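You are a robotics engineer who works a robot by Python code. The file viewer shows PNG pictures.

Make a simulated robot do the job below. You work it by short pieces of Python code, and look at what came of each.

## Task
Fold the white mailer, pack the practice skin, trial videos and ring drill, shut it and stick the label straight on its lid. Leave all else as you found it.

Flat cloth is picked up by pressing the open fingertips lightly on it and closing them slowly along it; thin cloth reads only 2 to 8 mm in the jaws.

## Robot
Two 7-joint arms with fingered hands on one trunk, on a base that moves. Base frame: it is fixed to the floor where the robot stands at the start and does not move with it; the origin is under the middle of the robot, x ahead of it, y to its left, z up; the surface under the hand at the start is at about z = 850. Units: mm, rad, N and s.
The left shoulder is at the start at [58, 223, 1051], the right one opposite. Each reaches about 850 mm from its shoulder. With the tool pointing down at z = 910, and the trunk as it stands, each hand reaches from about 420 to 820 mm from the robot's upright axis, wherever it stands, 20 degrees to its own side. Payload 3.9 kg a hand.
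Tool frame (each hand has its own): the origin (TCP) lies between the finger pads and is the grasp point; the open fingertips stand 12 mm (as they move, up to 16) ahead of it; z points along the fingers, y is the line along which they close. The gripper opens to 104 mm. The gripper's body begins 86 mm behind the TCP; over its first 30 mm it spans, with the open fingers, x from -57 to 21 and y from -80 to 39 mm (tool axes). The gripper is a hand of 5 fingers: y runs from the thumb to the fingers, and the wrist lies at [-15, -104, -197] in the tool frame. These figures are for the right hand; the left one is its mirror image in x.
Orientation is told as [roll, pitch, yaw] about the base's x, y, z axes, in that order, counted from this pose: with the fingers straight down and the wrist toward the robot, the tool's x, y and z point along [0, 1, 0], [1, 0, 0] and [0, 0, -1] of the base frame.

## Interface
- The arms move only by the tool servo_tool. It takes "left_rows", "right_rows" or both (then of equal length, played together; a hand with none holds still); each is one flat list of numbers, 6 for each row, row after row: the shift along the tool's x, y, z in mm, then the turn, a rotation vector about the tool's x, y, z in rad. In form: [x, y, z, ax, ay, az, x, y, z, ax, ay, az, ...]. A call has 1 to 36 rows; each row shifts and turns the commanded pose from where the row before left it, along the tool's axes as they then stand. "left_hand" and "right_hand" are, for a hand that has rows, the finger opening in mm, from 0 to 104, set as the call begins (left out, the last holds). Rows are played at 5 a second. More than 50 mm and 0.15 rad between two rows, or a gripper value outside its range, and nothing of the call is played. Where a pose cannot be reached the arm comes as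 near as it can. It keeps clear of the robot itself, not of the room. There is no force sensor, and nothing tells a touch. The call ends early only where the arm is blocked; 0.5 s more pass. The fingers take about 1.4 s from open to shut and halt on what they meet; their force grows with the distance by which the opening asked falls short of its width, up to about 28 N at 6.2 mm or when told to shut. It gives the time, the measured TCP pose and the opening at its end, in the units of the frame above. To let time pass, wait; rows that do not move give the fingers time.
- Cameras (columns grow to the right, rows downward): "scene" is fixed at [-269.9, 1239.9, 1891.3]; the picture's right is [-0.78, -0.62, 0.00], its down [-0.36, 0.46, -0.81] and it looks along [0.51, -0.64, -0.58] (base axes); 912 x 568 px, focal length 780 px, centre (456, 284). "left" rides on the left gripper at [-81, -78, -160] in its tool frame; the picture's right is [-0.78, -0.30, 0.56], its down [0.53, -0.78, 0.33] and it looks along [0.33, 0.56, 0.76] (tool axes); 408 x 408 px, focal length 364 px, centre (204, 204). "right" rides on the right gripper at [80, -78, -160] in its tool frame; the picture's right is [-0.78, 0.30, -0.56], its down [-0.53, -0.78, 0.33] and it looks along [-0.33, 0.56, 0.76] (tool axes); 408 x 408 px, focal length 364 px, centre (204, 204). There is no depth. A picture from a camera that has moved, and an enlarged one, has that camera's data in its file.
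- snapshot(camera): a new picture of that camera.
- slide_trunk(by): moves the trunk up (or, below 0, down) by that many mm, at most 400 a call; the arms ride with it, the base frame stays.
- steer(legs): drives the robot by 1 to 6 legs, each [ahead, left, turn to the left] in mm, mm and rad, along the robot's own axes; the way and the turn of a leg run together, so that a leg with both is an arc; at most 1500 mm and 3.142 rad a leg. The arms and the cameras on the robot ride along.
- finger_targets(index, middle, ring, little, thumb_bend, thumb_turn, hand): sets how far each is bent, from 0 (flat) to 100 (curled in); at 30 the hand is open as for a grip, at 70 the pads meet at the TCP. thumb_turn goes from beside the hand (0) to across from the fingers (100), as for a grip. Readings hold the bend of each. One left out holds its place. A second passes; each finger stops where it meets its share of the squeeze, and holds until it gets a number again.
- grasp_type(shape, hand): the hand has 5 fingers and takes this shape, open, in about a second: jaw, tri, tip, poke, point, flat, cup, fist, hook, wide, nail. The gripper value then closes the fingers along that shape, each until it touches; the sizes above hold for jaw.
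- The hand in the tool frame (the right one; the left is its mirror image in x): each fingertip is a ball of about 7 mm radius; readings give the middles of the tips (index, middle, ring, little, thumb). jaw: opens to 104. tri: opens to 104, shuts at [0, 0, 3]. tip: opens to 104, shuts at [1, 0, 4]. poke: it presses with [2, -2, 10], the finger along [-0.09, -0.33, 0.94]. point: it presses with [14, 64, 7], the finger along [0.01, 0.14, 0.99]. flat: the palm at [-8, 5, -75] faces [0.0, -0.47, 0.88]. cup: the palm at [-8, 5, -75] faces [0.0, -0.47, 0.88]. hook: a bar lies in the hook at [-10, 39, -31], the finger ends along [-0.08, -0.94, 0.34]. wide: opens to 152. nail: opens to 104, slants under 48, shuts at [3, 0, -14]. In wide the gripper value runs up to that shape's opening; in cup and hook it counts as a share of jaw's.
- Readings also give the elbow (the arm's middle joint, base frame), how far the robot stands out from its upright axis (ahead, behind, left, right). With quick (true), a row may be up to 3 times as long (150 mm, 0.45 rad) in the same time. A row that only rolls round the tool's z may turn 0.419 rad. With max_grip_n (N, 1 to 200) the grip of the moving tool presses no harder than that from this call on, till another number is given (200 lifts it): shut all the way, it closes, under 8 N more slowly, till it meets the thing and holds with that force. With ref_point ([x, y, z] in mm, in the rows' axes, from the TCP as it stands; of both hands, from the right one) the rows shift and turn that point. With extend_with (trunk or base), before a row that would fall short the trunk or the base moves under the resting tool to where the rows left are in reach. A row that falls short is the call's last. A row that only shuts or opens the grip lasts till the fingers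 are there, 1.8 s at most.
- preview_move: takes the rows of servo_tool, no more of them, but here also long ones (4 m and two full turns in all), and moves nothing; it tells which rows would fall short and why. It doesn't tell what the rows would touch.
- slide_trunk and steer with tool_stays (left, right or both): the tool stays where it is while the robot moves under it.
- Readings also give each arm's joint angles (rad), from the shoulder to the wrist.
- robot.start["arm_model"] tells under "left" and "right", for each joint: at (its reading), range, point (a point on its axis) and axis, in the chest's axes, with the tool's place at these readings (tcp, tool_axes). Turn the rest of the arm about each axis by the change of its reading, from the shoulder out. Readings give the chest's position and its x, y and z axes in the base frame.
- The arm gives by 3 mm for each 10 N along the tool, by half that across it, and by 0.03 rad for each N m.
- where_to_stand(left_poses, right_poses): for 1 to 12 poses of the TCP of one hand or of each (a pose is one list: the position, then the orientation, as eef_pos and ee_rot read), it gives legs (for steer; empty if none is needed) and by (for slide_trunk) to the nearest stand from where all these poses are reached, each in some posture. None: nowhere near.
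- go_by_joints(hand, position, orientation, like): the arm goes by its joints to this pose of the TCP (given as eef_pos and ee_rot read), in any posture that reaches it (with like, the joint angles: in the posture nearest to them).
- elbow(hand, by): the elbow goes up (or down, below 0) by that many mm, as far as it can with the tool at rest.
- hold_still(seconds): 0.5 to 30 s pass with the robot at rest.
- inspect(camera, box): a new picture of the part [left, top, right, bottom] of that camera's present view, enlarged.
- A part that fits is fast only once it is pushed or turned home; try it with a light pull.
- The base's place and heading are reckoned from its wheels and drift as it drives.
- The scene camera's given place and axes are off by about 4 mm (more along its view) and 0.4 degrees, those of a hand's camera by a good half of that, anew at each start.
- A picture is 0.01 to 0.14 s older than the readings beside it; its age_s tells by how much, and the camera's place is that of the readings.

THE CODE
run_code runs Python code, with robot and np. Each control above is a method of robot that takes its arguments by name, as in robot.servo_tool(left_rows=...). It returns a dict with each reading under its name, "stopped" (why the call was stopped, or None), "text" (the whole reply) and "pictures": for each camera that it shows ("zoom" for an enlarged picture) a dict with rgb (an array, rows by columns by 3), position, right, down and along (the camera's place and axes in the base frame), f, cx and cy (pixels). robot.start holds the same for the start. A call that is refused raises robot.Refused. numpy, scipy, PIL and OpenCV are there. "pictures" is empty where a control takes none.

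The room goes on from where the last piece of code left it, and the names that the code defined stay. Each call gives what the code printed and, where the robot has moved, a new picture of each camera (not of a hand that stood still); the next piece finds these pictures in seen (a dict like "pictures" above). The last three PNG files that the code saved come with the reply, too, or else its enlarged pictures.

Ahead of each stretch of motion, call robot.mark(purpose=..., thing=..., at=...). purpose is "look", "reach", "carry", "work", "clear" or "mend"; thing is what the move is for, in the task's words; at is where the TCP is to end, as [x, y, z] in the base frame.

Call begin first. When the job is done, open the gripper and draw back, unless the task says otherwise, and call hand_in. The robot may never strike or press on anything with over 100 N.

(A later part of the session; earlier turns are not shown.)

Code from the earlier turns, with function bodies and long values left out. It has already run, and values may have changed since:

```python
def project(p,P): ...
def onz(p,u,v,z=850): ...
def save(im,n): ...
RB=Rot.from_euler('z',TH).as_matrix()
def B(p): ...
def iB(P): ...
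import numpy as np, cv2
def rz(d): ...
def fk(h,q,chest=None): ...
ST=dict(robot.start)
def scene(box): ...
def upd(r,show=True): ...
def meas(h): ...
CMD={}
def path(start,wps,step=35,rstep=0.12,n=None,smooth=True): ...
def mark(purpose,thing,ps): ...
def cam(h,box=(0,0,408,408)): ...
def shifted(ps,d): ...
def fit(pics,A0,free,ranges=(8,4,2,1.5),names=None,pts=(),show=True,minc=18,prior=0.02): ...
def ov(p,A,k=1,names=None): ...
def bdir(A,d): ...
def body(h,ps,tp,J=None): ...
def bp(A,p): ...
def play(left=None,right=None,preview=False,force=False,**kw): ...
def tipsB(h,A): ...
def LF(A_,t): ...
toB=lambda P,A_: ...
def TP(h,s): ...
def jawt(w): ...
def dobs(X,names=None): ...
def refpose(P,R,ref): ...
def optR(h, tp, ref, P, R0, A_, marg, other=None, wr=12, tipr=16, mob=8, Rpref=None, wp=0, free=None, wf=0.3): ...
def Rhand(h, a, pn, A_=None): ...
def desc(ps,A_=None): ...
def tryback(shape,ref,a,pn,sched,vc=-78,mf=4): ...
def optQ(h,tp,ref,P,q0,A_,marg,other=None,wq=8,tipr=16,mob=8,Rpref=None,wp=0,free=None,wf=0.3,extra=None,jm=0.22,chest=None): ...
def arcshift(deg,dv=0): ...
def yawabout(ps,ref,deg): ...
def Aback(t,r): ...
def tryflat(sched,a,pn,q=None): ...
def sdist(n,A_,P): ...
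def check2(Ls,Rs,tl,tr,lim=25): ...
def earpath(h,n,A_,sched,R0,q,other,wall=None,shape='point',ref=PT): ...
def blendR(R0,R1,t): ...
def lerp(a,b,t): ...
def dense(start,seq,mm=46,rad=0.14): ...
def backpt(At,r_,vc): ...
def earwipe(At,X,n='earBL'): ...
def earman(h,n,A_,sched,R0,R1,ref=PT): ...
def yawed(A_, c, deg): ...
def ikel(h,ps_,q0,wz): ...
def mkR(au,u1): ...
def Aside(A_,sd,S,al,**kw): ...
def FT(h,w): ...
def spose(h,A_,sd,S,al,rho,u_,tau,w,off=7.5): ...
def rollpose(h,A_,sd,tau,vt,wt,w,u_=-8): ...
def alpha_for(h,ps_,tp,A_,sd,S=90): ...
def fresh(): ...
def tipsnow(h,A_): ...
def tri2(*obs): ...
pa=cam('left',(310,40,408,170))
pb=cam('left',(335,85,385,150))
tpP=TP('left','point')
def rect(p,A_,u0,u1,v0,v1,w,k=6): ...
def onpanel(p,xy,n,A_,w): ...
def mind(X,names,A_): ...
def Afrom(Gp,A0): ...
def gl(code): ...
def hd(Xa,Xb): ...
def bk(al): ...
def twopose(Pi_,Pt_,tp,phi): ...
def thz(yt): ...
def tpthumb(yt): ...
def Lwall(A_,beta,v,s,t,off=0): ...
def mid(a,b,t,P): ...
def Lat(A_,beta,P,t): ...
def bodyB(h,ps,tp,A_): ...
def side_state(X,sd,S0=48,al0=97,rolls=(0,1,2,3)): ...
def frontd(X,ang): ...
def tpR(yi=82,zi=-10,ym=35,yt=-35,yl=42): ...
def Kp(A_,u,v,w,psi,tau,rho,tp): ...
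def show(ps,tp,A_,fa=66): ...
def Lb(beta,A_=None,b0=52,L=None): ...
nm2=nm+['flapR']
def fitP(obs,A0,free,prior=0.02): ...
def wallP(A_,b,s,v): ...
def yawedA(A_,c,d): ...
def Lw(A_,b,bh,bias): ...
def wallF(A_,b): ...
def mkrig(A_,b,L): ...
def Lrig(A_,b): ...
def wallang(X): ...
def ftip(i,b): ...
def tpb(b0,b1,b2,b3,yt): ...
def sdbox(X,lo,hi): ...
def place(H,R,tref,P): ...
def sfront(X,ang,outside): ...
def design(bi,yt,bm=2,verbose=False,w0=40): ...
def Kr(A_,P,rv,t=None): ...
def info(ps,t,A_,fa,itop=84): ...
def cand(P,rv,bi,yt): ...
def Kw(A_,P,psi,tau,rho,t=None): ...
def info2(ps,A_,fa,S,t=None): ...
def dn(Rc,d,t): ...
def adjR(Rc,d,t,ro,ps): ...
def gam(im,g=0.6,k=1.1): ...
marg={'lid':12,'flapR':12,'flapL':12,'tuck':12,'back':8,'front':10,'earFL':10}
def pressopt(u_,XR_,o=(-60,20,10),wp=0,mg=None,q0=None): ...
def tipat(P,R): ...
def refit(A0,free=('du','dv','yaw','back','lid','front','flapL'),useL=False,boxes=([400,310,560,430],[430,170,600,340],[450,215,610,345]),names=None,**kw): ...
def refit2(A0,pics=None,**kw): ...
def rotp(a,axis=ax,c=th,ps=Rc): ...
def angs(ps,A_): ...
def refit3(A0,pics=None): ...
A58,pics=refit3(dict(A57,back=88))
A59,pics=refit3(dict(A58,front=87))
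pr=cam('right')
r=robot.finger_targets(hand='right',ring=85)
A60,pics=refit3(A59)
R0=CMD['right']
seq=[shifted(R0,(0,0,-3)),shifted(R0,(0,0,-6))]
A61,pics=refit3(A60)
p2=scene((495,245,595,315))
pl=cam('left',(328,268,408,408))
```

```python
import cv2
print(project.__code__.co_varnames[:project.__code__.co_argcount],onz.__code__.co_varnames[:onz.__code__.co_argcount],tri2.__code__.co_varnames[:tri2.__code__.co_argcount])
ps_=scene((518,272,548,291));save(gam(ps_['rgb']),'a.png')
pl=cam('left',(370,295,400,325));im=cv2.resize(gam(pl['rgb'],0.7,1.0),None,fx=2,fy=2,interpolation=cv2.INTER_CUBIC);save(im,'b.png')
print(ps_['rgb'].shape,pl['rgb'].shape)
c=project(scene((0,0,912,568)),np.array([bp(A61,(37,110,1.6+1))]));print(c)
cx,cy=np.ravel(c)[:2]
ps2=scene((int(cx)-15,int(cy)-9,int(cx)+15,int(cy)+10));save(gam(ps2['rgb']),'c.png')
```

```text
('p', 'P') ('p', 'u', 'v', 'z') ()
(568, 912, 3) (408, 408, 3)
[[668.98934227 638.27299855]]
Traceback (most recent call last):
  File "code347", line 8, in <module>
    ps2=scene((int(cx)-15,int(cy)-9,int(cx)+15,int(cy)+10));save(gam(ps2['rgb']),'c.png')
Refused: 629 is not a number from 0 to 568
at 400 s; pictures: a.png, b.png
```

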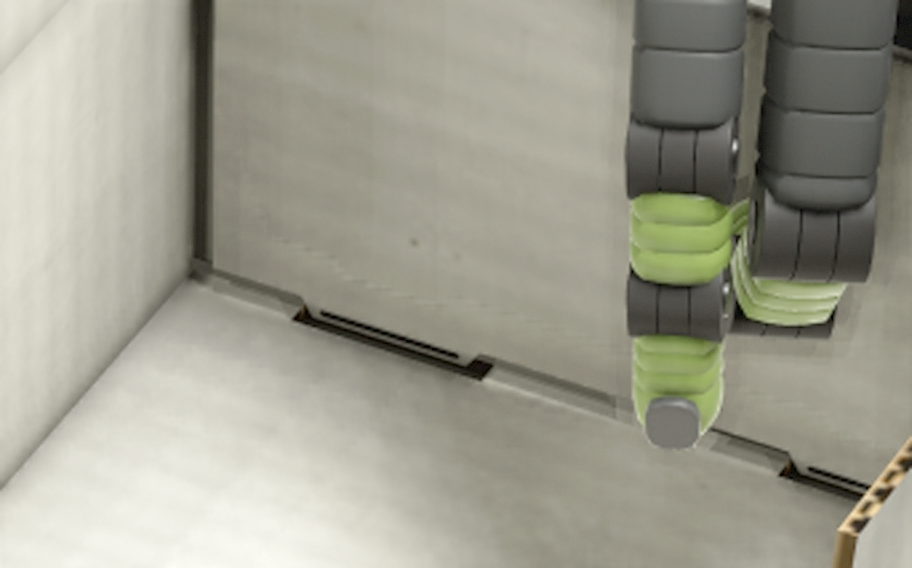

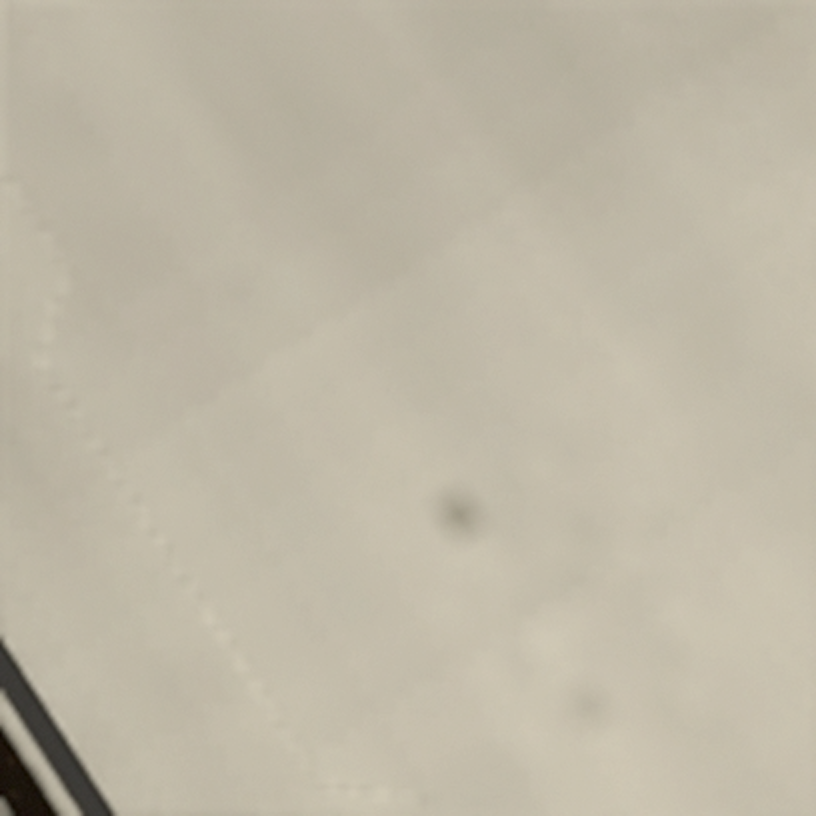

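```python
pl=cam('left',(338,296,408,366));im=cv2.resize(gam(pl['rgb'],0.7,1.0),None,fx=2,fy=2,interpolation=cv2.INTER_CUBIC);save(im,'b.png')
S0=robot.snapshot(camera='scene')['pictures']['scene']
def zs(P,hw=30):
    c=np.ravel(project(S0,np.array([P])));x,y=int(round(c[0])),int(round(c[1]));hh=int(hw*568/912)
    return scene((x-hw,y-hh,x+hw,y+hh))
pa=zs(bp(A61,(37,110,2.6)));save(gam(pa['rgb']),'a.png')
pb=zs(bp(A61,(20,262,2.6)));save(gam(pb['rgb']),'c.png')
print(pa['f'],ps_['f'],pl['f'])
```

```text
Traceback (most recent call last):
  File "code348", line 6, in <module>
    pa=zs(bp(A61,(37,110,2.6)));save(gam(pa['rgb']),'a.png')
  File "code348", line 5, in zs
    return scene((x-hw,y-hh,x+hw,y+hh))
Refused: 621 is not a number from 0 to 568
at 400 s; pictures: b.png
```

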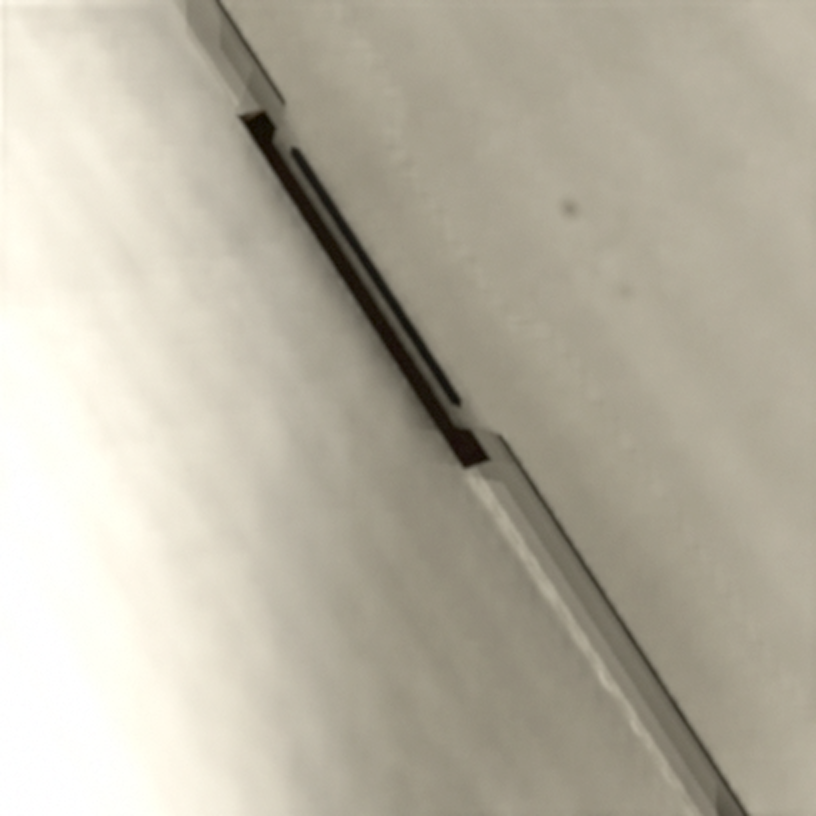

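```python
def rayB(p,px,A_):
    d=np.array(p['along'])+np.array(p['right'])*(px[0]-p['cx'])/p['f']+np.array(p['down'])*(px[1]-p['cy'])/p['f']
    o=toB(iB(np.array(p['position'],float)),A_);d=(d@RB)@rz(A_['yaw']);return o,d/np.linalg.norm(d)
def hitz(p,px,A_,z=2.6):
    o,d=rayB(p,px,A_);return o+d*(z-o[2])/d[2]
Lp={k:np.array(v)/2 for k,v in dict(ib=(239,116),ob=(266,110),if_=(467,468),of=(490,460),b0=(294,149),b1=(458,404),t0=(273,140),t1=(455,428),e0=(286,104),e1=(500,435)).items()}
Sp={k:np.array(v,float) for k,v in dict(ib=(291,320),if_=(481,380),of=(494,366),b0=(321,312),b1=(459,358),t0=(309,317),t1=(468,368),e0=(303,298),e1=(481,353)).items()}
for nme,p,D in (('L',pl,Lp),('S',ps_,Sp)):
    print(nme,{k:hitz(p,v,A61).round(1).tolist() for k,v in D.items()}, rayB(p,D['b0'],A61)[1].round(2))
offL=np.mean([hitz(pl,Lp[k],A61) for k in('ib','if_')],0);offS=np.mean([hitz(ps_,Sp[k],A61) for k in('ib','if_')],0)
for ks in (('b0','b1'),('t0','t1'),('e0','e1')):
    for nme,p,D,off in (('L',pl,Lp,offL),('S',ps_,Sp,offS)):
        h=np.mean([hitz(p,D[k],A61) for k in ks],0)-off;d=rayB(p,D[ks[0]],A61)[1]
        z=h[0]/d[0]*d[2]*-1
        print(ks,nme,'floor hit rel. slot inner edge centre',h.round(2),'-> if centred in u: height %.1f v %.1f'%(z,h[1]+z*d[1]/d[2]), 'dv/dz %.2f'%(d[1]/d[2]))
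def zs(P,hw=30):
    c=np.ravel(project(S0,np.array([B(P)])));x,y=int(round(c[0])),int(round(c[1]));hh=int(hw*568/912)
    return scene((x-hw,y-hh,x+hw,y+hh))
pa=zs(bp(A61,(37,110,2.6)));save(gam(pa['rgb']),'a.png')
pb=zs(bp(A61,(20,262,2.6)));save(gam(pb['rgb']),'c.png')
```

```text
L {'ib': [52.4, -113.2, 2.6], 'ob': [52.3, -117.4, 2.6], 'if_': [22.6, -113.4, 2.6], 'of': [22.6, -117.0, 2.6], 'b0': [48.8, -117.8, 2.6], 'b1': [27.0, -117.6, 2.6], 't0': [49.9, -115.7, 2.6], 't1': [25.5, -115.2, 2.6], 'e0': [52.4, -120.7, 2.6], 'e1': [24.0, -120.5, 2.6]} [ 0.12 -0.87 -0.48]
S {'ib': [52.8, -107.3, 2.6], 'if_': [23.1, -107.5, 2.6], 'of': [22.9, -111.5, 2.6], 'b0': [50.0, -111.2, 2.6], 'b1': [28.0, -110.8, 2.6], 't0': [50.9, -109.3, 2.6], 't1': [25.9, -109.2, 2.6], 'e0': [53.7, -113.1, 2.6], 'e1': [25.8, -113.4, 2.6]} [ 0.33 -0.75 -0.58]
('b0', 'b1') L floor hit rel. slot inner edge centre [ 0.45 -4.41  0.  ] -> if centred in u: height 1.8 v -1.3 dv/dz 1.79
('b0', 'b1') S floor hit rel. slot inner edge centre [ 1.06 -3.59  0.  ] -> if centred in u: height 1.9 v -1.2 dv/dz 1.29
('t0', 't1') L floor hit rel. slot inner edge centre [ 0.22 -2.15  0.  ] -> if centred in u: height 0.9 v -0.6 dv/dz 1.78
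('t0', 't1') S floor hit rel. slot inner edge centre [ 0.46 -1.83  0.  ] -> if centred in u: height 0.8 v -0.8 dv/dz 1.28
('e0', 'e1') L floor hit rel. slot inner edge centre [ 0.71 -7.32  0.  ] -> if centred in u: height 2.6 v -2.6 dv/dz 1.80
('e0', 'e1') S floor hit rel. slot inner edge centre [ 1.82 -5.83  0.  ] -> if centred in u: height 3.2 v -1.7 dv/dz 1.29
at 400 s; pictures: a.png, c.png
```

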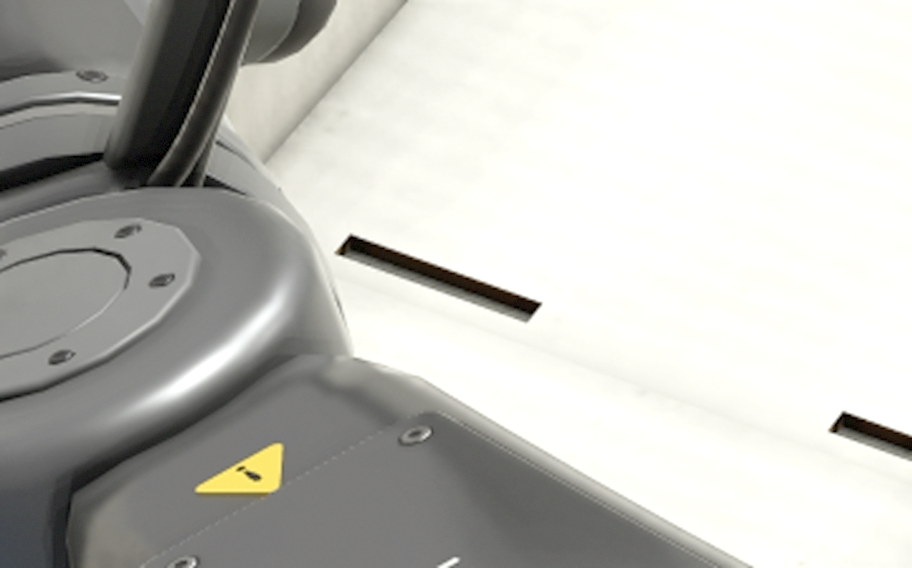

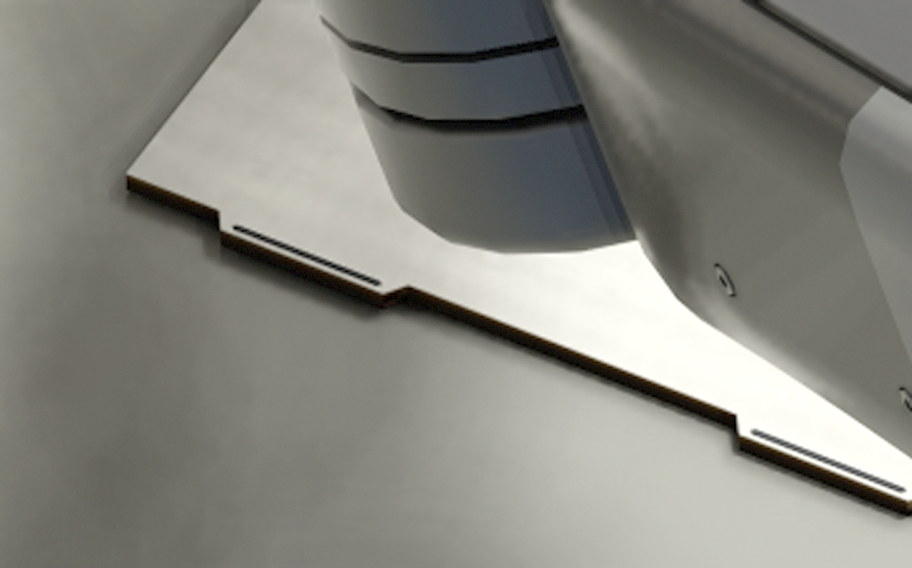

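```python
A51=dict(A61,ridgeR=68,innerR=112)
tR=np.array(ST['right_fingertips'],float);Rc=meas('right')
XR=body('right',Rc,tR,fk('right',np.array(ST['right_joint angles']))[2])
print(marg)
res={}
for u_,o in ((44,(-60,20,10)),(40,(-60,15,10)),(36,(-65,15,0)),(44,(-70,10,0))):
    res[(u_,o)]=pressopt(u_,XR,o,wp=15)
print(toB(iB(CMD['left'][0]),A61))
```

```text
{'lid': 12, 'flapR': 12, 'flapL': 12, 'tuck': 12, 'back': 8, 'front': 10, 'earFL': 10}
44 (-60, 20, 10) dir [ 0.34 -0.42 -0.85] apart 16 [ 21. -79.  96.] {'lid': 11, 'flapR': 22, 'flapL': 71, 'tuck': 56, 'back': 24, 'front': 59, 'earFL': 73} wrist [-50. 100. 200.] [ 0.8  0.5 -1.   1.8  1.  -0.8 -0.3]
40 (-60, 15, 10) dir [ 0.29 -0.47 -0.83] apart 15 [ 18. -78.  95.] {'lid': 11, 'flapR': 26, 'flapL': 66, 'tuck': 62, 'back': 24, 'front': 57, 'earFL': 65} wrist [-45. 108. 192.] [ 0.8  0.5 -1.   1.7  1.1 -0.8 -0.3]
36 (-65, 15, 0) dir [ 0.23 -0.57 -0.79] apart 15 [ 15. -77.  92.] {'lid': 10, 'flapR': 30, 'flapL': 60, 'tuck': 74, 'back': 19, 'front': 49, 'earFL': 46} wrist [-41. 121. 170.] [ 0.7  0.4 -0.8  1.7  1.3 -0.7 -0.5]
44 (-70, 10, 0) dir [ 0.32 -0.39 -0.86] apart 16 [ 21. -80.  97.] {'lid': 11, 'flapR': 22, 'flapL': 72, 'tuck': 53, 'back': 24, 'front': 61, 'earFL': 75} wrist [-49.  96. 209.] [ 0.8  0.4 -0.9  1.8  1.  -0.9 -0.3]
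[72.64014183 96.17415107 53.30788335]
at 400 s; pictures: none, as the robot has not moved
```

```python
Pp,qP=res[(44,(-60,20,10))]
L0=CMD['left']
out1=[shifted(L0,(0,0,3.5))]
o2=path(out1[0],[shifted(L0,bdir(A61,(3,45,0))+[0,0,14]),shifted(L0,bdir(A61,(-4,88,0))+[0,0,34]),shifted(L0,bdir(A61,(-25,118,0))+[0,0,52])],step=30)
t60=TP('left',jawt(60))
names=['back','lid','flapL','earBL','front','earFL','tuck','flapR']
for p_ in o2:
    X=body('left',p_,t60);print(toB(iB(p_[0]),A61).round(),{k:int(v) for k,v in mind(X,names[:6],A51).items()},int(dobs(X).min()))
X=body('left',o2[-1],tpP);print('point there',{k:int(v) for k,v in mind(X,names[:6],A51).items()})
def tipP(P,R): return refpose(bp(A61,P),R,tpP[0])
Ra=o2[-1][1];Rb_=Pp[1]
print(toB(iB(o2[-1][0]+Ra@tpP[0]),A61).round())
wps=[tipP((45,205,135),blendR(Ra,Rb_,0.35)),tipP((18,120,135),blendR(Ra,Rb_,0.7)),tipP((22,20,122),blendR(Ra,Rb_,0.92)),tipP((36,-60,108),Rb_),tipP((44,-105,97),Rb_),tipP((44,-110.5,90),Rb_)]
i1=path(o2[-1],wps,step=38,rstep=0.13)
for p_ in i1:
    X=body('left',p_,tpP);print(toB(iB(p_[0]+p_[1]@tpP[0]),A61).round(),{k:int(v) for k,v in mind(X,names,A51).items()},int(dobs(X).min()))
check2(i1,[Rc],tpP,tR)
play(left=out1+o2+i1,preview=True)
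```

```text
[ 75. 123.  62.] {'back': 28, 'lid': 30, 'flapL': 30, 'earBL': 13, 'front': 89, 'earFL': 84} 20
[ 76. 148.  70.] {'back': 37, 'lid': 42, 'flapL': 31, 'earBL': 17, 'front': 99, 'earFL': 87} 28
[ 72. 173.  81.] {'back': 54, 'lid': 59, 'flapL': 39, 'earBL': 12, 'front': 111, 'earFL': 88} 40
[ 64. 195.  93.] {'back': 73, 'lid': 76, 'flapL': 40, 'earBL': 21, 'front': 118, 'earFL': 90} 52
[ 48. 214. 105.] {'back': 91, 'lid': 92, 'flapL': 42, 'earBL': 42, 'front': 123, 'earFL': 91} 64
point there {'back': 100, 'lid': 97, 'flapL': 53, 'earBL': 64, 'front': 171, 'earFL': 133}
[109. 205. 119.]
[ 89. 210. 124.] {'back': 102, 'lid': 97, 'flapL': 43, 'earBL': 68, 'front': 166, 'earFL': 128, 'tuck': 132, 'flapR': 305} 82
[ 71. 211. 128.] {'back': 104, 'lid': 98, 'flapL': 38, 'earBL': 75, 'front': 159, 'earFL': 124, 'tuck': 130, 'flapR': 306} 88
[ 56. 210. 132.] {'back': 106, 'lid': 98, 'flapL': 37, 'earBL': 81, 'front': 153, 'earFL': 118, 'tuck': 129, 'flapR': 305} 93
[ 46. 206. 134.] {'back': 107, 'lid': 97, 'flapL': 37, 'earBL': 85, 'front': 149, 'earFL': 114, 'tuck': 126, 'flapR': 303} 99
[ 42. 199. 136.] {'back': 103, 'lid': 91, 'flapL': 32, 'earBL': 85, 'front': 143, 'earFL': 110, 'tuck': 121, 'flapR': 296} 104
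[ 36. 182. 137.] {'back': 94, 'lid': 78, 'flapL': 25, 'earBL': 81, 'front': 130, 'earFL': 101, 'tuck': 109, 'flapR': 280} 108
[ 29. 159. 137.] {'back': 83, 'lid': 63, 'flapL': 26, 'earBL': 80, 'front': 112, 'earFL': 90, 'tuck': 94, 'flapR': 258} 111
[ 22. 133. 136.] {'back': 76, 'lid': 53, 'flapL': 37, 'earBL': 78, 'front': 93, 'earFL': 78, 'tuck': 83, 'flapR': 235} 114
[ 16. 106. 134.] {'back': 76, 'lid': 52, 'flapL': 48, 'earBL': 78, 'front': 76, 'earFL': 68, 'tuck': 77, 'flapR': 209} 116
[ 17.  68. 129.] {'back': 72, 'lid': 50, 'flapL': 31, 'earBL': 79, 'front': 65, 'earFL': 63, 'tuck': 73, 'flapR': 173} 115
[ 21.  27. 123.] {'back': 65, 'lid': 39, 'flapL': 29, 'earBL': 68, 'front': 59, 'earFL': 62, 'tuck': 55, 'flapR': 133} 112
[ 27.  -9. 118.] {'back': 57, 'lid': 30, 'flapL': 31, 'earBL': 72, 'front': 61, 'earFL': 73, 'tuck': 44, 'flapR': 98} 108
[ 34. -44. 111.] {'back': 48, 'lid': 23, 'flapL': 44, 'earBL': 84, 'front': 63, 'earFL': 85, 'tuck': 41, 'flapR': 64} 102
[ 40. -80. 105.] {'back': 38, 'lid': 16, 'flapL': 60, 'earBL': 104, 'front': 66, 'earFL': 90, 'tuck': 40, 'flapR': 33} 96
[  44. -110.   90.] {'back': 26, 'lid': 12, 'flapL': 71, 'earBL': 108, 'front': 62, 'earFL': 89, 'tuck': 51, 'flapR': 22} 81
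hands apart [289, 284, 278, 271, 263, 246, 224, 199, 172, 136, 100, 73, 47, 29, 14]
PREVIEW: every row is in reach
at 400 s; pictures: scene
```

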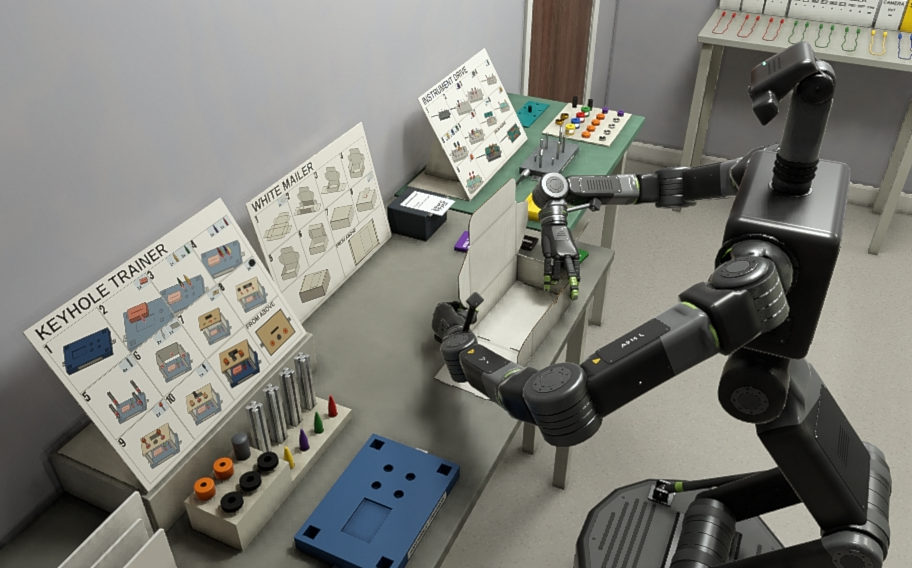

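```python
mark('clear','white mailer',o2[-1])
play(left=out1+out1+out1,left_hand=60)
print(ST['left_fingertips'])
play(left=o2)
A62,pics=refit3(A61)
save(ov(pics[1],A62,1),'a.png')
p2=scene((495,245,595,315));save(gam(p2['rgb']),'c.png')
print(tipsB('right',A62))
```

```text
NOTE ["left joints allow a turn about the tool's z of: [1.396, -0.698]"]
t 400.9
left [12.2 39.3 57.5] jaw 22.6  err [-2.2  1.   0.7] [ 0.1  0.  -0.1] q [ 1.13  0.86 -1.58  1.46 -0.1   0.37  2.58] elb [-294.  394.  237.]
right [-122.7 -154.4   26.1] fingers 51.5  err [3.3 0.8 2. ] [-0.  -0.3  0.5] q [ 0.89  0.6  -0.94  1.49  1.93 -1.52 -1.52] elb [-280. -458.  166.]
[[-5.9, 20.3, 3.5], [12.4, 19.2, 3.6], [28.0, 19.2, 2.8], [45.4, 23.0, -10.9], [0.1, -19.6, 2.5]]
NOTE ["left joints allow a turn about the tool's z of: [1.396, -0.524]"]
t 402.9
left [ -1.  157.9 104.8] jaw 60.3  err [ 1.1  0.1 -0.5] [ 0.1  0.  -0.1] q [ 1.24  1.11 -1.61  1.46 -0.11  0.62  2.64] elb [-347.  446.  279.]
right [-122.6 -154.4   26.2] fingers 51.2  err [3.3 0.8 2.1] [-0.1 -0.3  0.2] q [ 0.89  0.6  -0.94  1.49  1.93 -1.53 -1.52] elb [-280. -458.  166.]
{'du': -64.9, 'dv': -54.9, 'yaw': -4.4, 'back': 86.9, 'lid': 1.7, 'front': 90.7, 'flapL': 10.8} n 473 inl 426 med 0.31
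[[-80, -77, 34], [-104, -26, 74], [-20, -104, 44], [-26, -63, 45], [-37, -124, 15]]
at 403 s; pictures: scene, left, a.png, c.png
```

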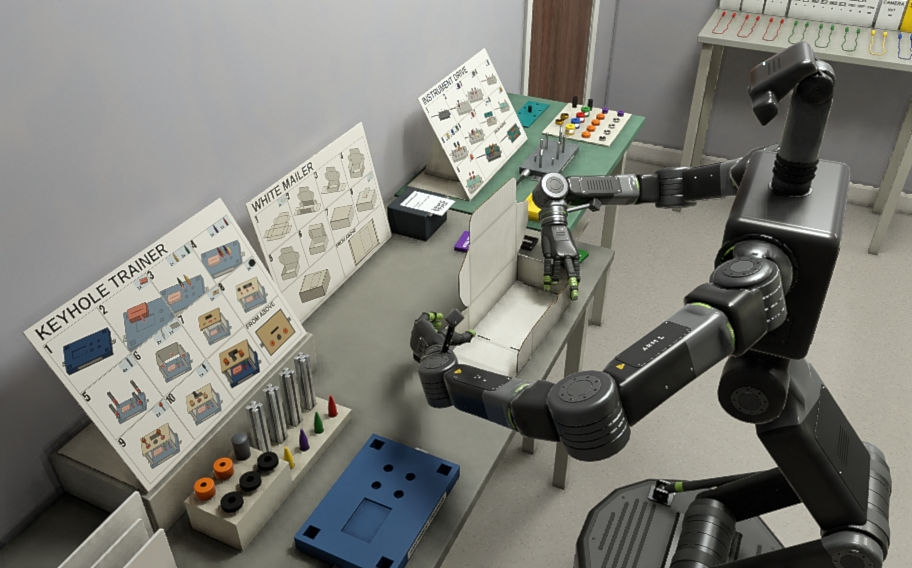

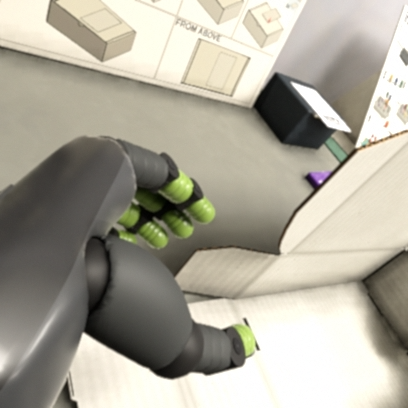

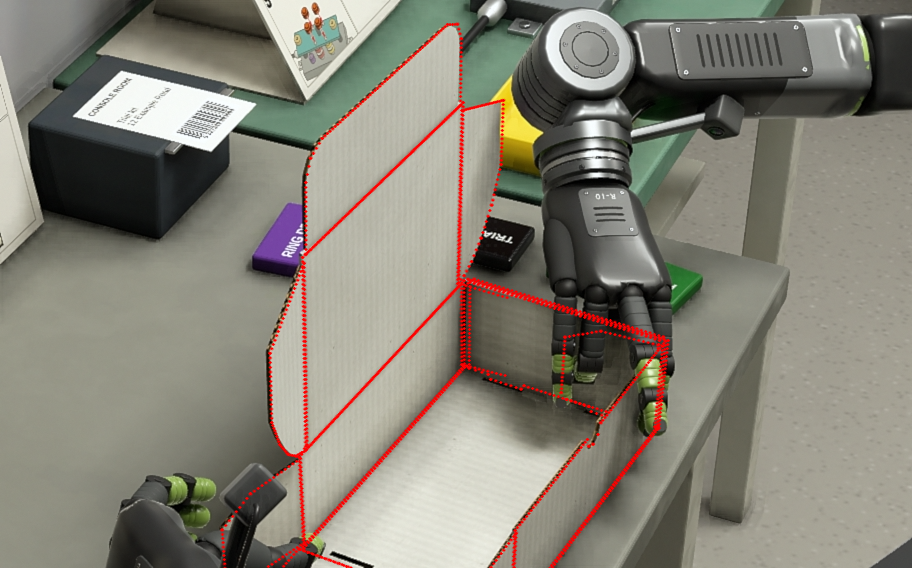

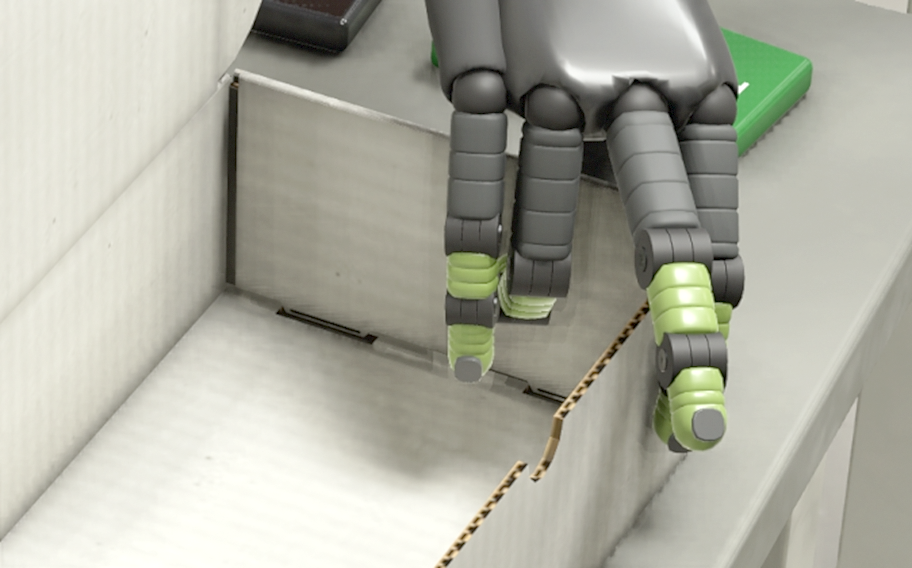

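```python
wps=[tipP((45,205,135),blendR(Ra,Rb_,0.35)),tipP((18,120,135),blendR(Ra,Rb_,0.7)),tipP((22,20,122),blendR(Ra,Rb_,0.92)),tipP((36,-60,110),Rb_),tipP((44,-107,100),Rb_),tipP((44,-113,92),Rb_)]
i1=path(CMD['left'],wps,step=38,rstep=0.13)
mark('reach','white mailer',i1[-1])
r=robot.grasp_type(shape='point',hand='left');upd(r,False)
play(left=i1)
print(tipsB('left',A61),ST['left_fingertips'])
p2=scene((480,215,610,315));save(gam(p2['rgb']),'c.png')
pr=cam('right');save(gam(pr['rgb']),'b.png')
```

```text
NOTE ["left joints allow a turn about the tool's z of: [5.236, -2.793]"]
t 408.9
left [ -36.9 -112.4   67.6] point 0.1  err [-0.4 -2.5 -1.1] [ 0.3  0.  -0.3] q [ 1.86  0.36 -2.35  1.79 -0.71 -0.25  2.37] elb [-196.  262.  404.]
right [-123.8 -154.6   23.9] fingers 51.0  err [ 2.2  0.6 -0.2] [0.1 0.1 0.3] q [ 0.89  0.61 -0.96  1.49  1.94 -1.51 -1.53] elb [-280. -463.  167.]
[[44, -116, 90], [22, -30, 119], [32, -19, 125], [43, -14, 130], [20, -85, 102]] [[-13.1, 62.0, 0.4], [9.9, -7.2, -57.7], [25.0, -10.2, -63.6], [37.3, -8.7, -66.6], [-18.8, 31.3, -26.8]]
at 409 s; pictures: scene, left, c.png, b.png
```

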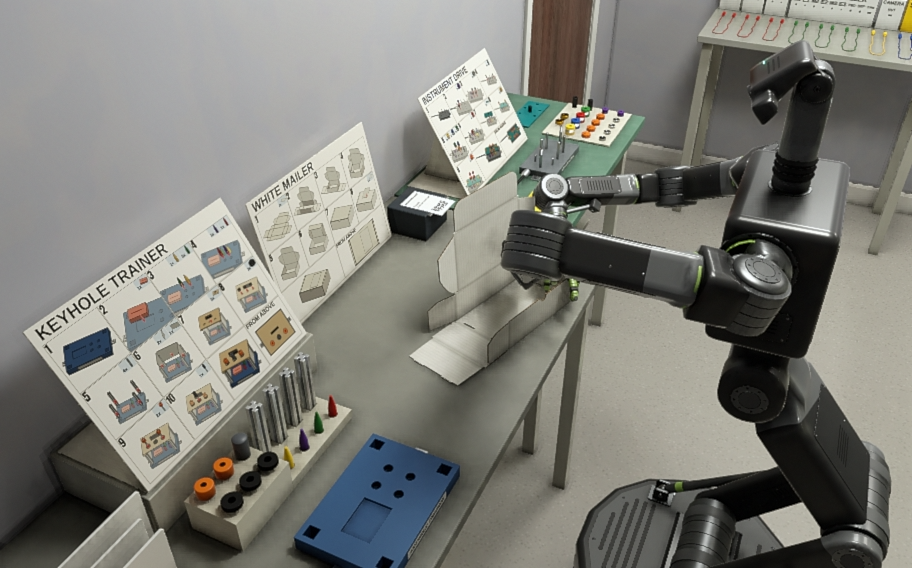

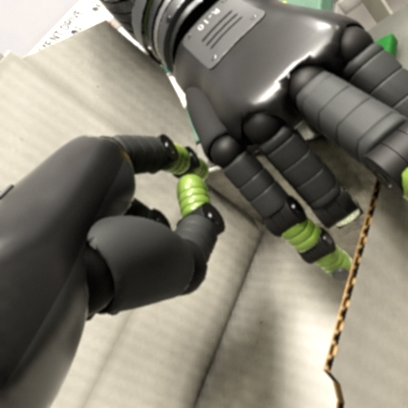

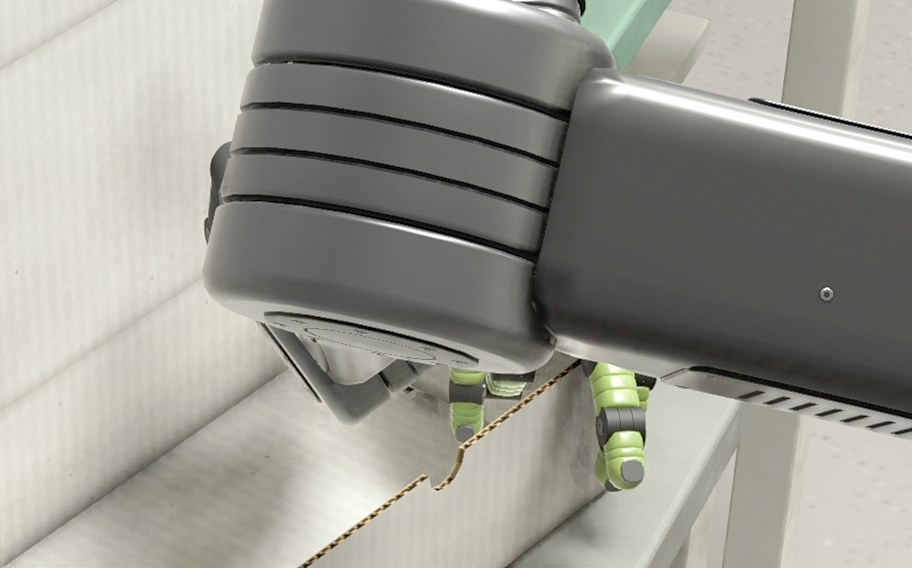

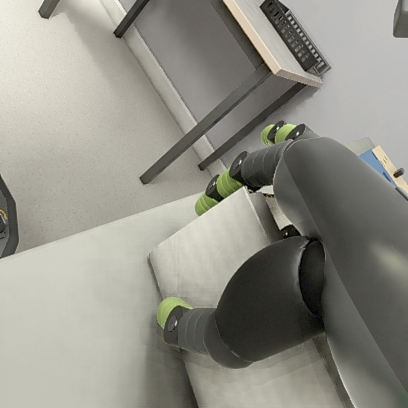

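```python
pics=[scene([390,290,550,400]),scene([410,165,580,335]),scene([470,260,600,345])]
A0=yawedA(A61,bp(A61,(-30,-114,0)),-13) if False else None
def yawA(A_,c,deg):
    P=bp(A_,(c[0],c[1],0));A2=dict(A_);A2['yaw']=A_['yaw']+deg
    Q=bp(A2,(c[0],c[1],0));A2['du']+=P[0]-Q[0];A2['dv']+=P[1]-Q[1];return A2
best=None
A0=yawA(A61,(-30,-114),-13);A0.update(back=84,front=86)
save(ov(pics[0],A0,1),'a.png');save(ov(pics[1],A0,1),'b.png')
pl=cam('left');save(ov(pl,A0,2),'c.png')
```

```text
at 409 s; pictures: a.png, b.png, c.png
```

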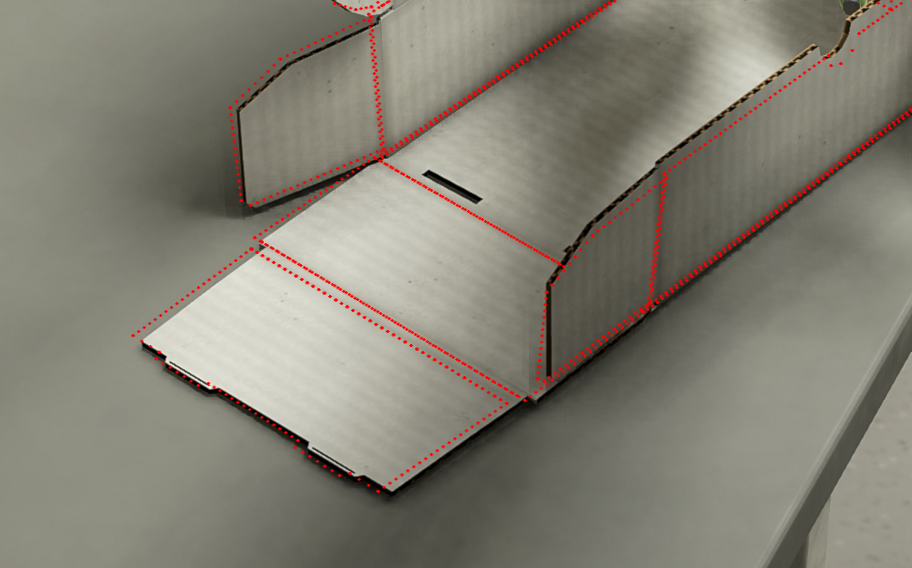

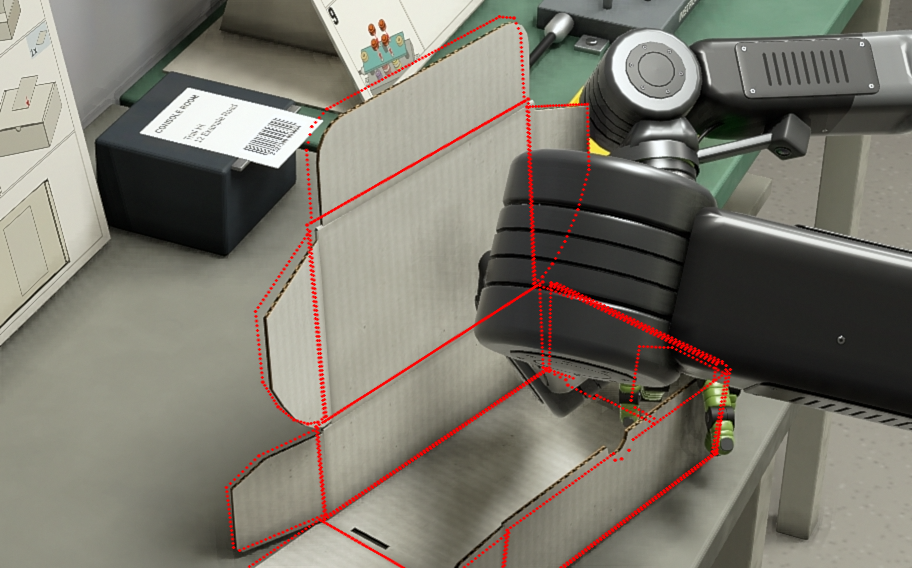

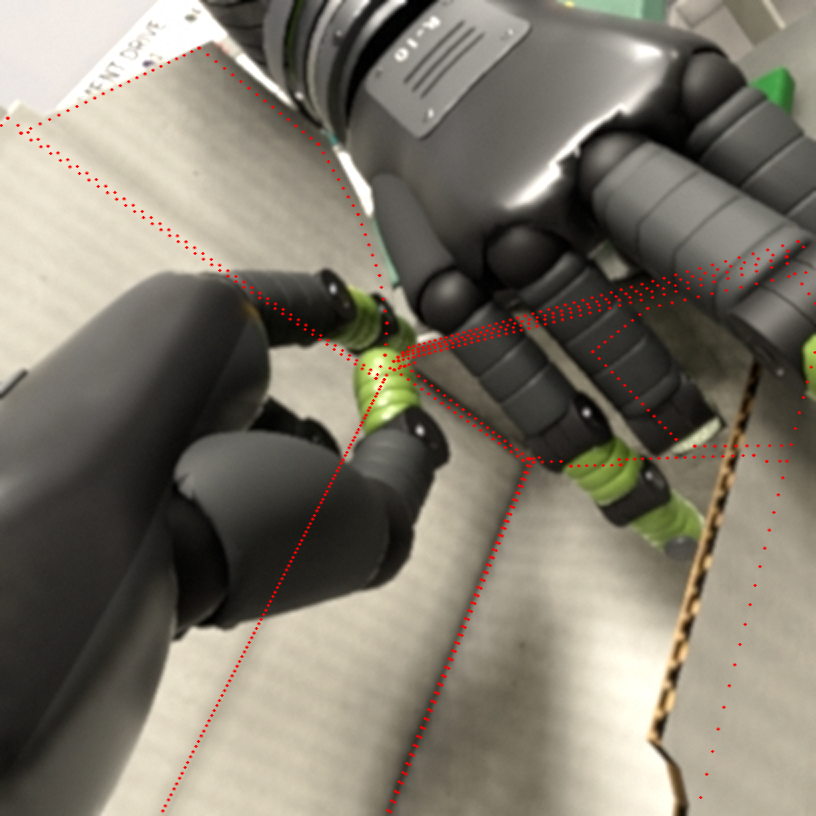

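```python
A0=yawA(A61,(-30,-114),-12.3);A0.update(back=85,front=90)
A63=fit(pics,A0,['du','dv','yaw','back','lid','front','flapL','earBL'],names=nm2,ranges=(8,5,3,2,1.5))
save(ov(pics[0],A63,1),'a.png');save(ov(pics[1],A63,1),'b.png')
pl=cam('left',(140,100,340,300));save(ov(pl,A63,2),'c.png')
print(tipsB('left',A63),tipsB('right',A63),ST['right_bend'])
```

```text
{'du': -40.9, 'dv': -65.2, 'yaw': -16.0, 'back': 87.7, 'lid': -2.0, 'front': 91.3, 'flapL': 9.8, 'earBL': -15.0} n 468 inl 439 med 0.22
[[41, -99, 90], [1, -19, 119], [9, -6, 125], [18, 1, 130], [10, -73, 102]] [[-90, -89, 32], [-124, -44, 72], [-26, -105, 42], [-40, -64, 42], [-40, -125, 13]] [44.0, 2.0, 81.0, 59.0, 55.0, 99.0]
at 409 s; pictures: a.png, b.png, c.png
```

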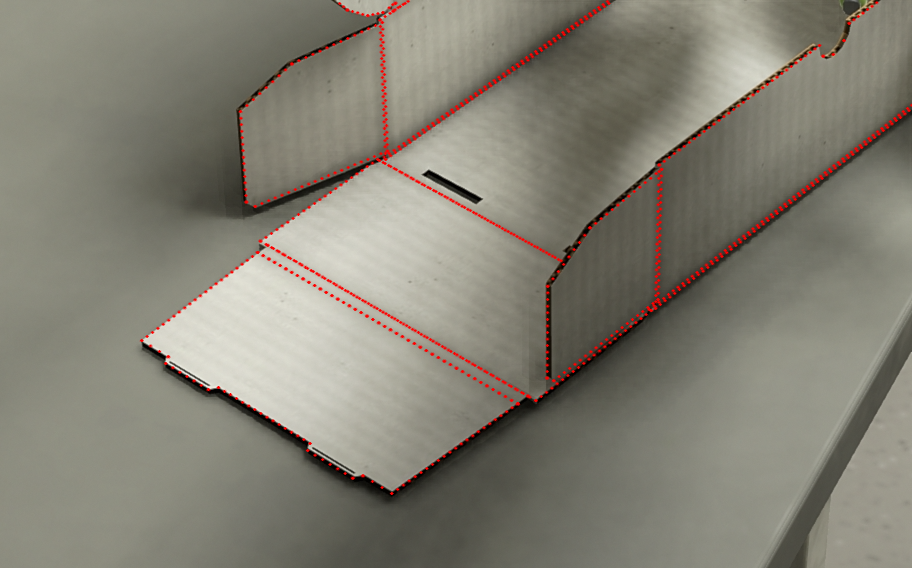

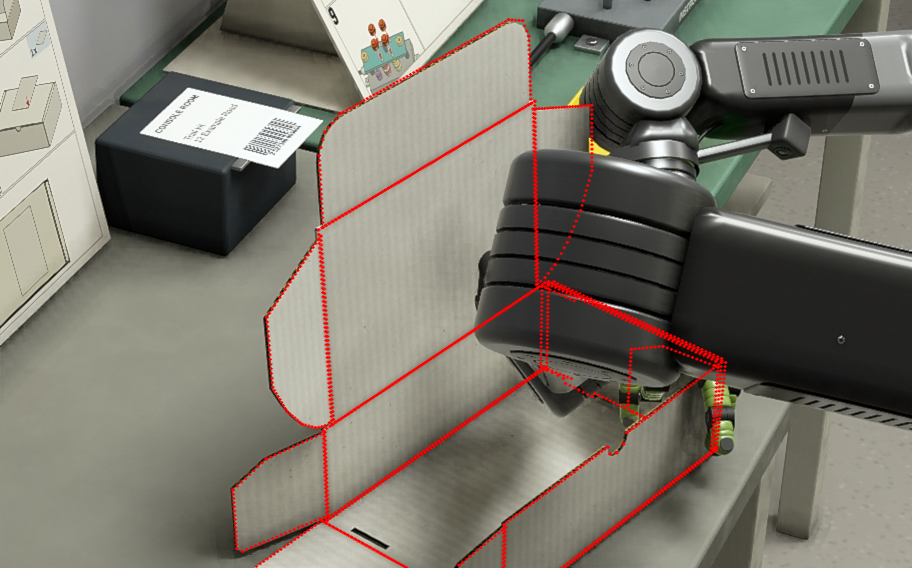

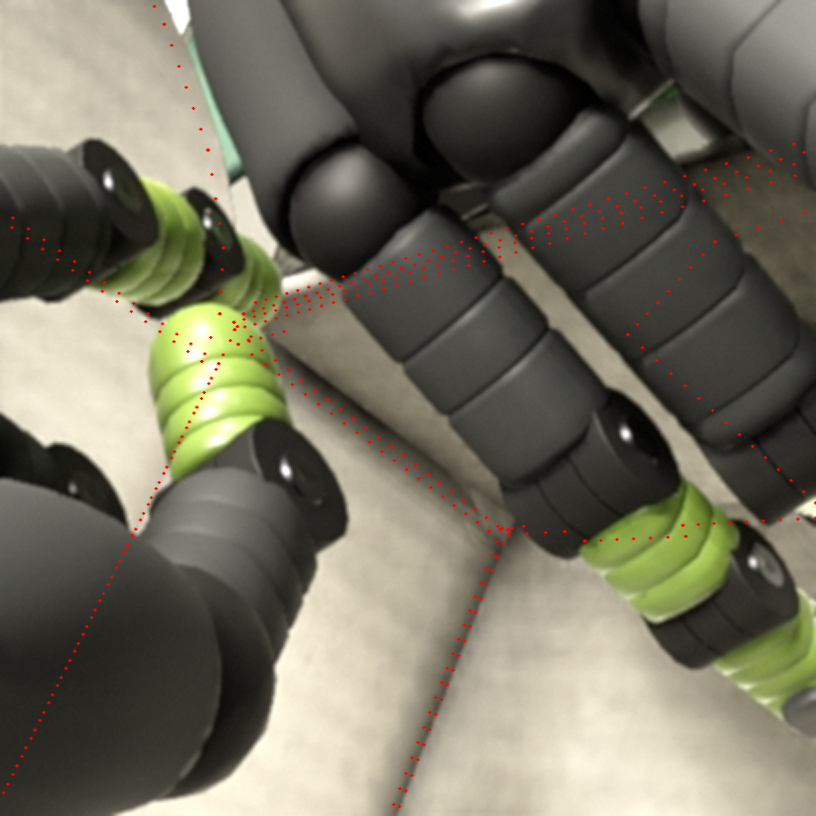

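```python
A51=dict(A63,ridgeR=68,innerR=112)
tR=np.array(ST['right_fingertips'],float);Rc=meas('right');tL=np.array(ST['left_fingertips'],float)
XR=body('right',Rc,tR)
Lm=meas('left');Lc=CMD['left']
def Ltip(P,A_): 
    cur=iB(Lm[0]+Lm[1]@tL[0]);return shifted(Lm,bp(A_,P)-cur)
for u_ in (42,48,54):
  for w_ in (90,81):
    ps=Ltip((u_,-113,w_),A63);X=body('left',ps,tL)
    D=np.linalg.norm(X[:,None,:3]-XR[None,:,:3],axis=2)-X[:,None,3]-XR[None,:,3];i,j=np.unravel_index(D.argmin(),D.shape)
    print(u_,w_,int(D.min()),toB(X[i],A63).round(),{k:int(v) for k,v in mind(X,['lid','flapR','back','tuck','front'],A51).items()})
print((rz(A63['yaw']).T@RB.T@Lm[1]@[0,.14,.99]).round(2))
```

```text
42 90 4 [ 12. -87. 102.] {'lid': 26, 'flapR': 25, 'back': 28, 'tuck': 67, 'front': 45}
42 81 8 [ 12. -87.  93.] {'lid': 25, 'flapR': 24, 'back': 25, 'tuck': 73, 'front': 40}
48 90 9 [ 18. -87. 102.] {'lid': 20, 'flapR': 19, 'back': 23, 'tuck': 63, 'front': 50}
48 81 12 [ 18. -87.  93.] {'lid': 20, 'flapR': 18, 'back': 19, 'tuck': 69, 'front': 46}
54 90 13 [ 24. -87. 102.] {'lid': 15, 'flapR': 13, 'back': 19, 'tuck': 59, 'front': 55}
54 81 16 [ 24. -87.  93.] {'lid': 14, 'flapR': 12, 'back': 14, 'tuck': 66, 'front': 51}
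[ 0.41 -0.34 -0.85]
at 409 s; pictures: none, as the robot has not moved
```

```python
fresh()
tL=np.array(ST['left_fingertips'],float);Lm=meas('left');Lc=CMD['left']
print('err',np.round(iB(Lm[0])-iB(Lc[0]),1),tipsB('left',A63)[0])
def LtipC(P,A_,base=None):
    base=base or Lc
    cur=iB(base[0]+base[1]@tL[0]);return shifted(base,bp(A_,P)-cur)
seq=[LtipC(P,A63) for P in ((48,-107,91),(50,-112.5,88),(50,-112.5,83),(50,-112.5,79),(50,-112.5,76))]
mark('work','white mailer',seq[-1])
play(left=seq)
print(tipsB('left',A63),ST['left_fingertips'],tipsB('right',A63))
p2=scene((480,250,600,330));save(gam(p2['rgb']),'a.png')
pl=cam('left',(140,100,340,300));save(cv2.resize(gam(pl['rgb']),None,fx=2,fy=2,interpolation=cv2.INTER_CUBIC),'c.png')
```

```text
err [-0.4 -2.5 -1.1] [41, -99, 90]
NOTE ["left joints allow a turn about the tool's z of: [5.236, -2.967]"]
t 410.4
left [ -32.8 -130.8   55.4] point 0.1  err [-0.8 -2.2  2. ] [-0.1 -0.3 -0.3] q [ 1.8   0.32 -2.33  1.73 -0.7  -0.26  2.35] elb [-186.  247.  390.]
right [-124.1 -155.    23.6] fingers 51.1  err [ 1.9  0.2 -0.5] [0.1 0.1 0.3] q [ 0.89  0.61 -0.96  1.48  1.94 -1.51 -1.53] elb [-280. -463.  167.]
[[51, -118, 82], [10, -35, 106], [18, -22, 112], [27, -15, 117], [19, -89, 90]] [[-13.7, 66.1, -1.6], [9.9, -7.2, -57.7], [25.0, -10.2, -63.6], [37.3, -8.7, -66.6], [-18.8, 31.3, -26.8]] [[-90, -89, 32], [-124, -45, 72], [-26, -105, 41], [-40, -65, 42], [-40, -126, 13]]
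at 410 s; pictures: scene, left, a.png, c.png
```

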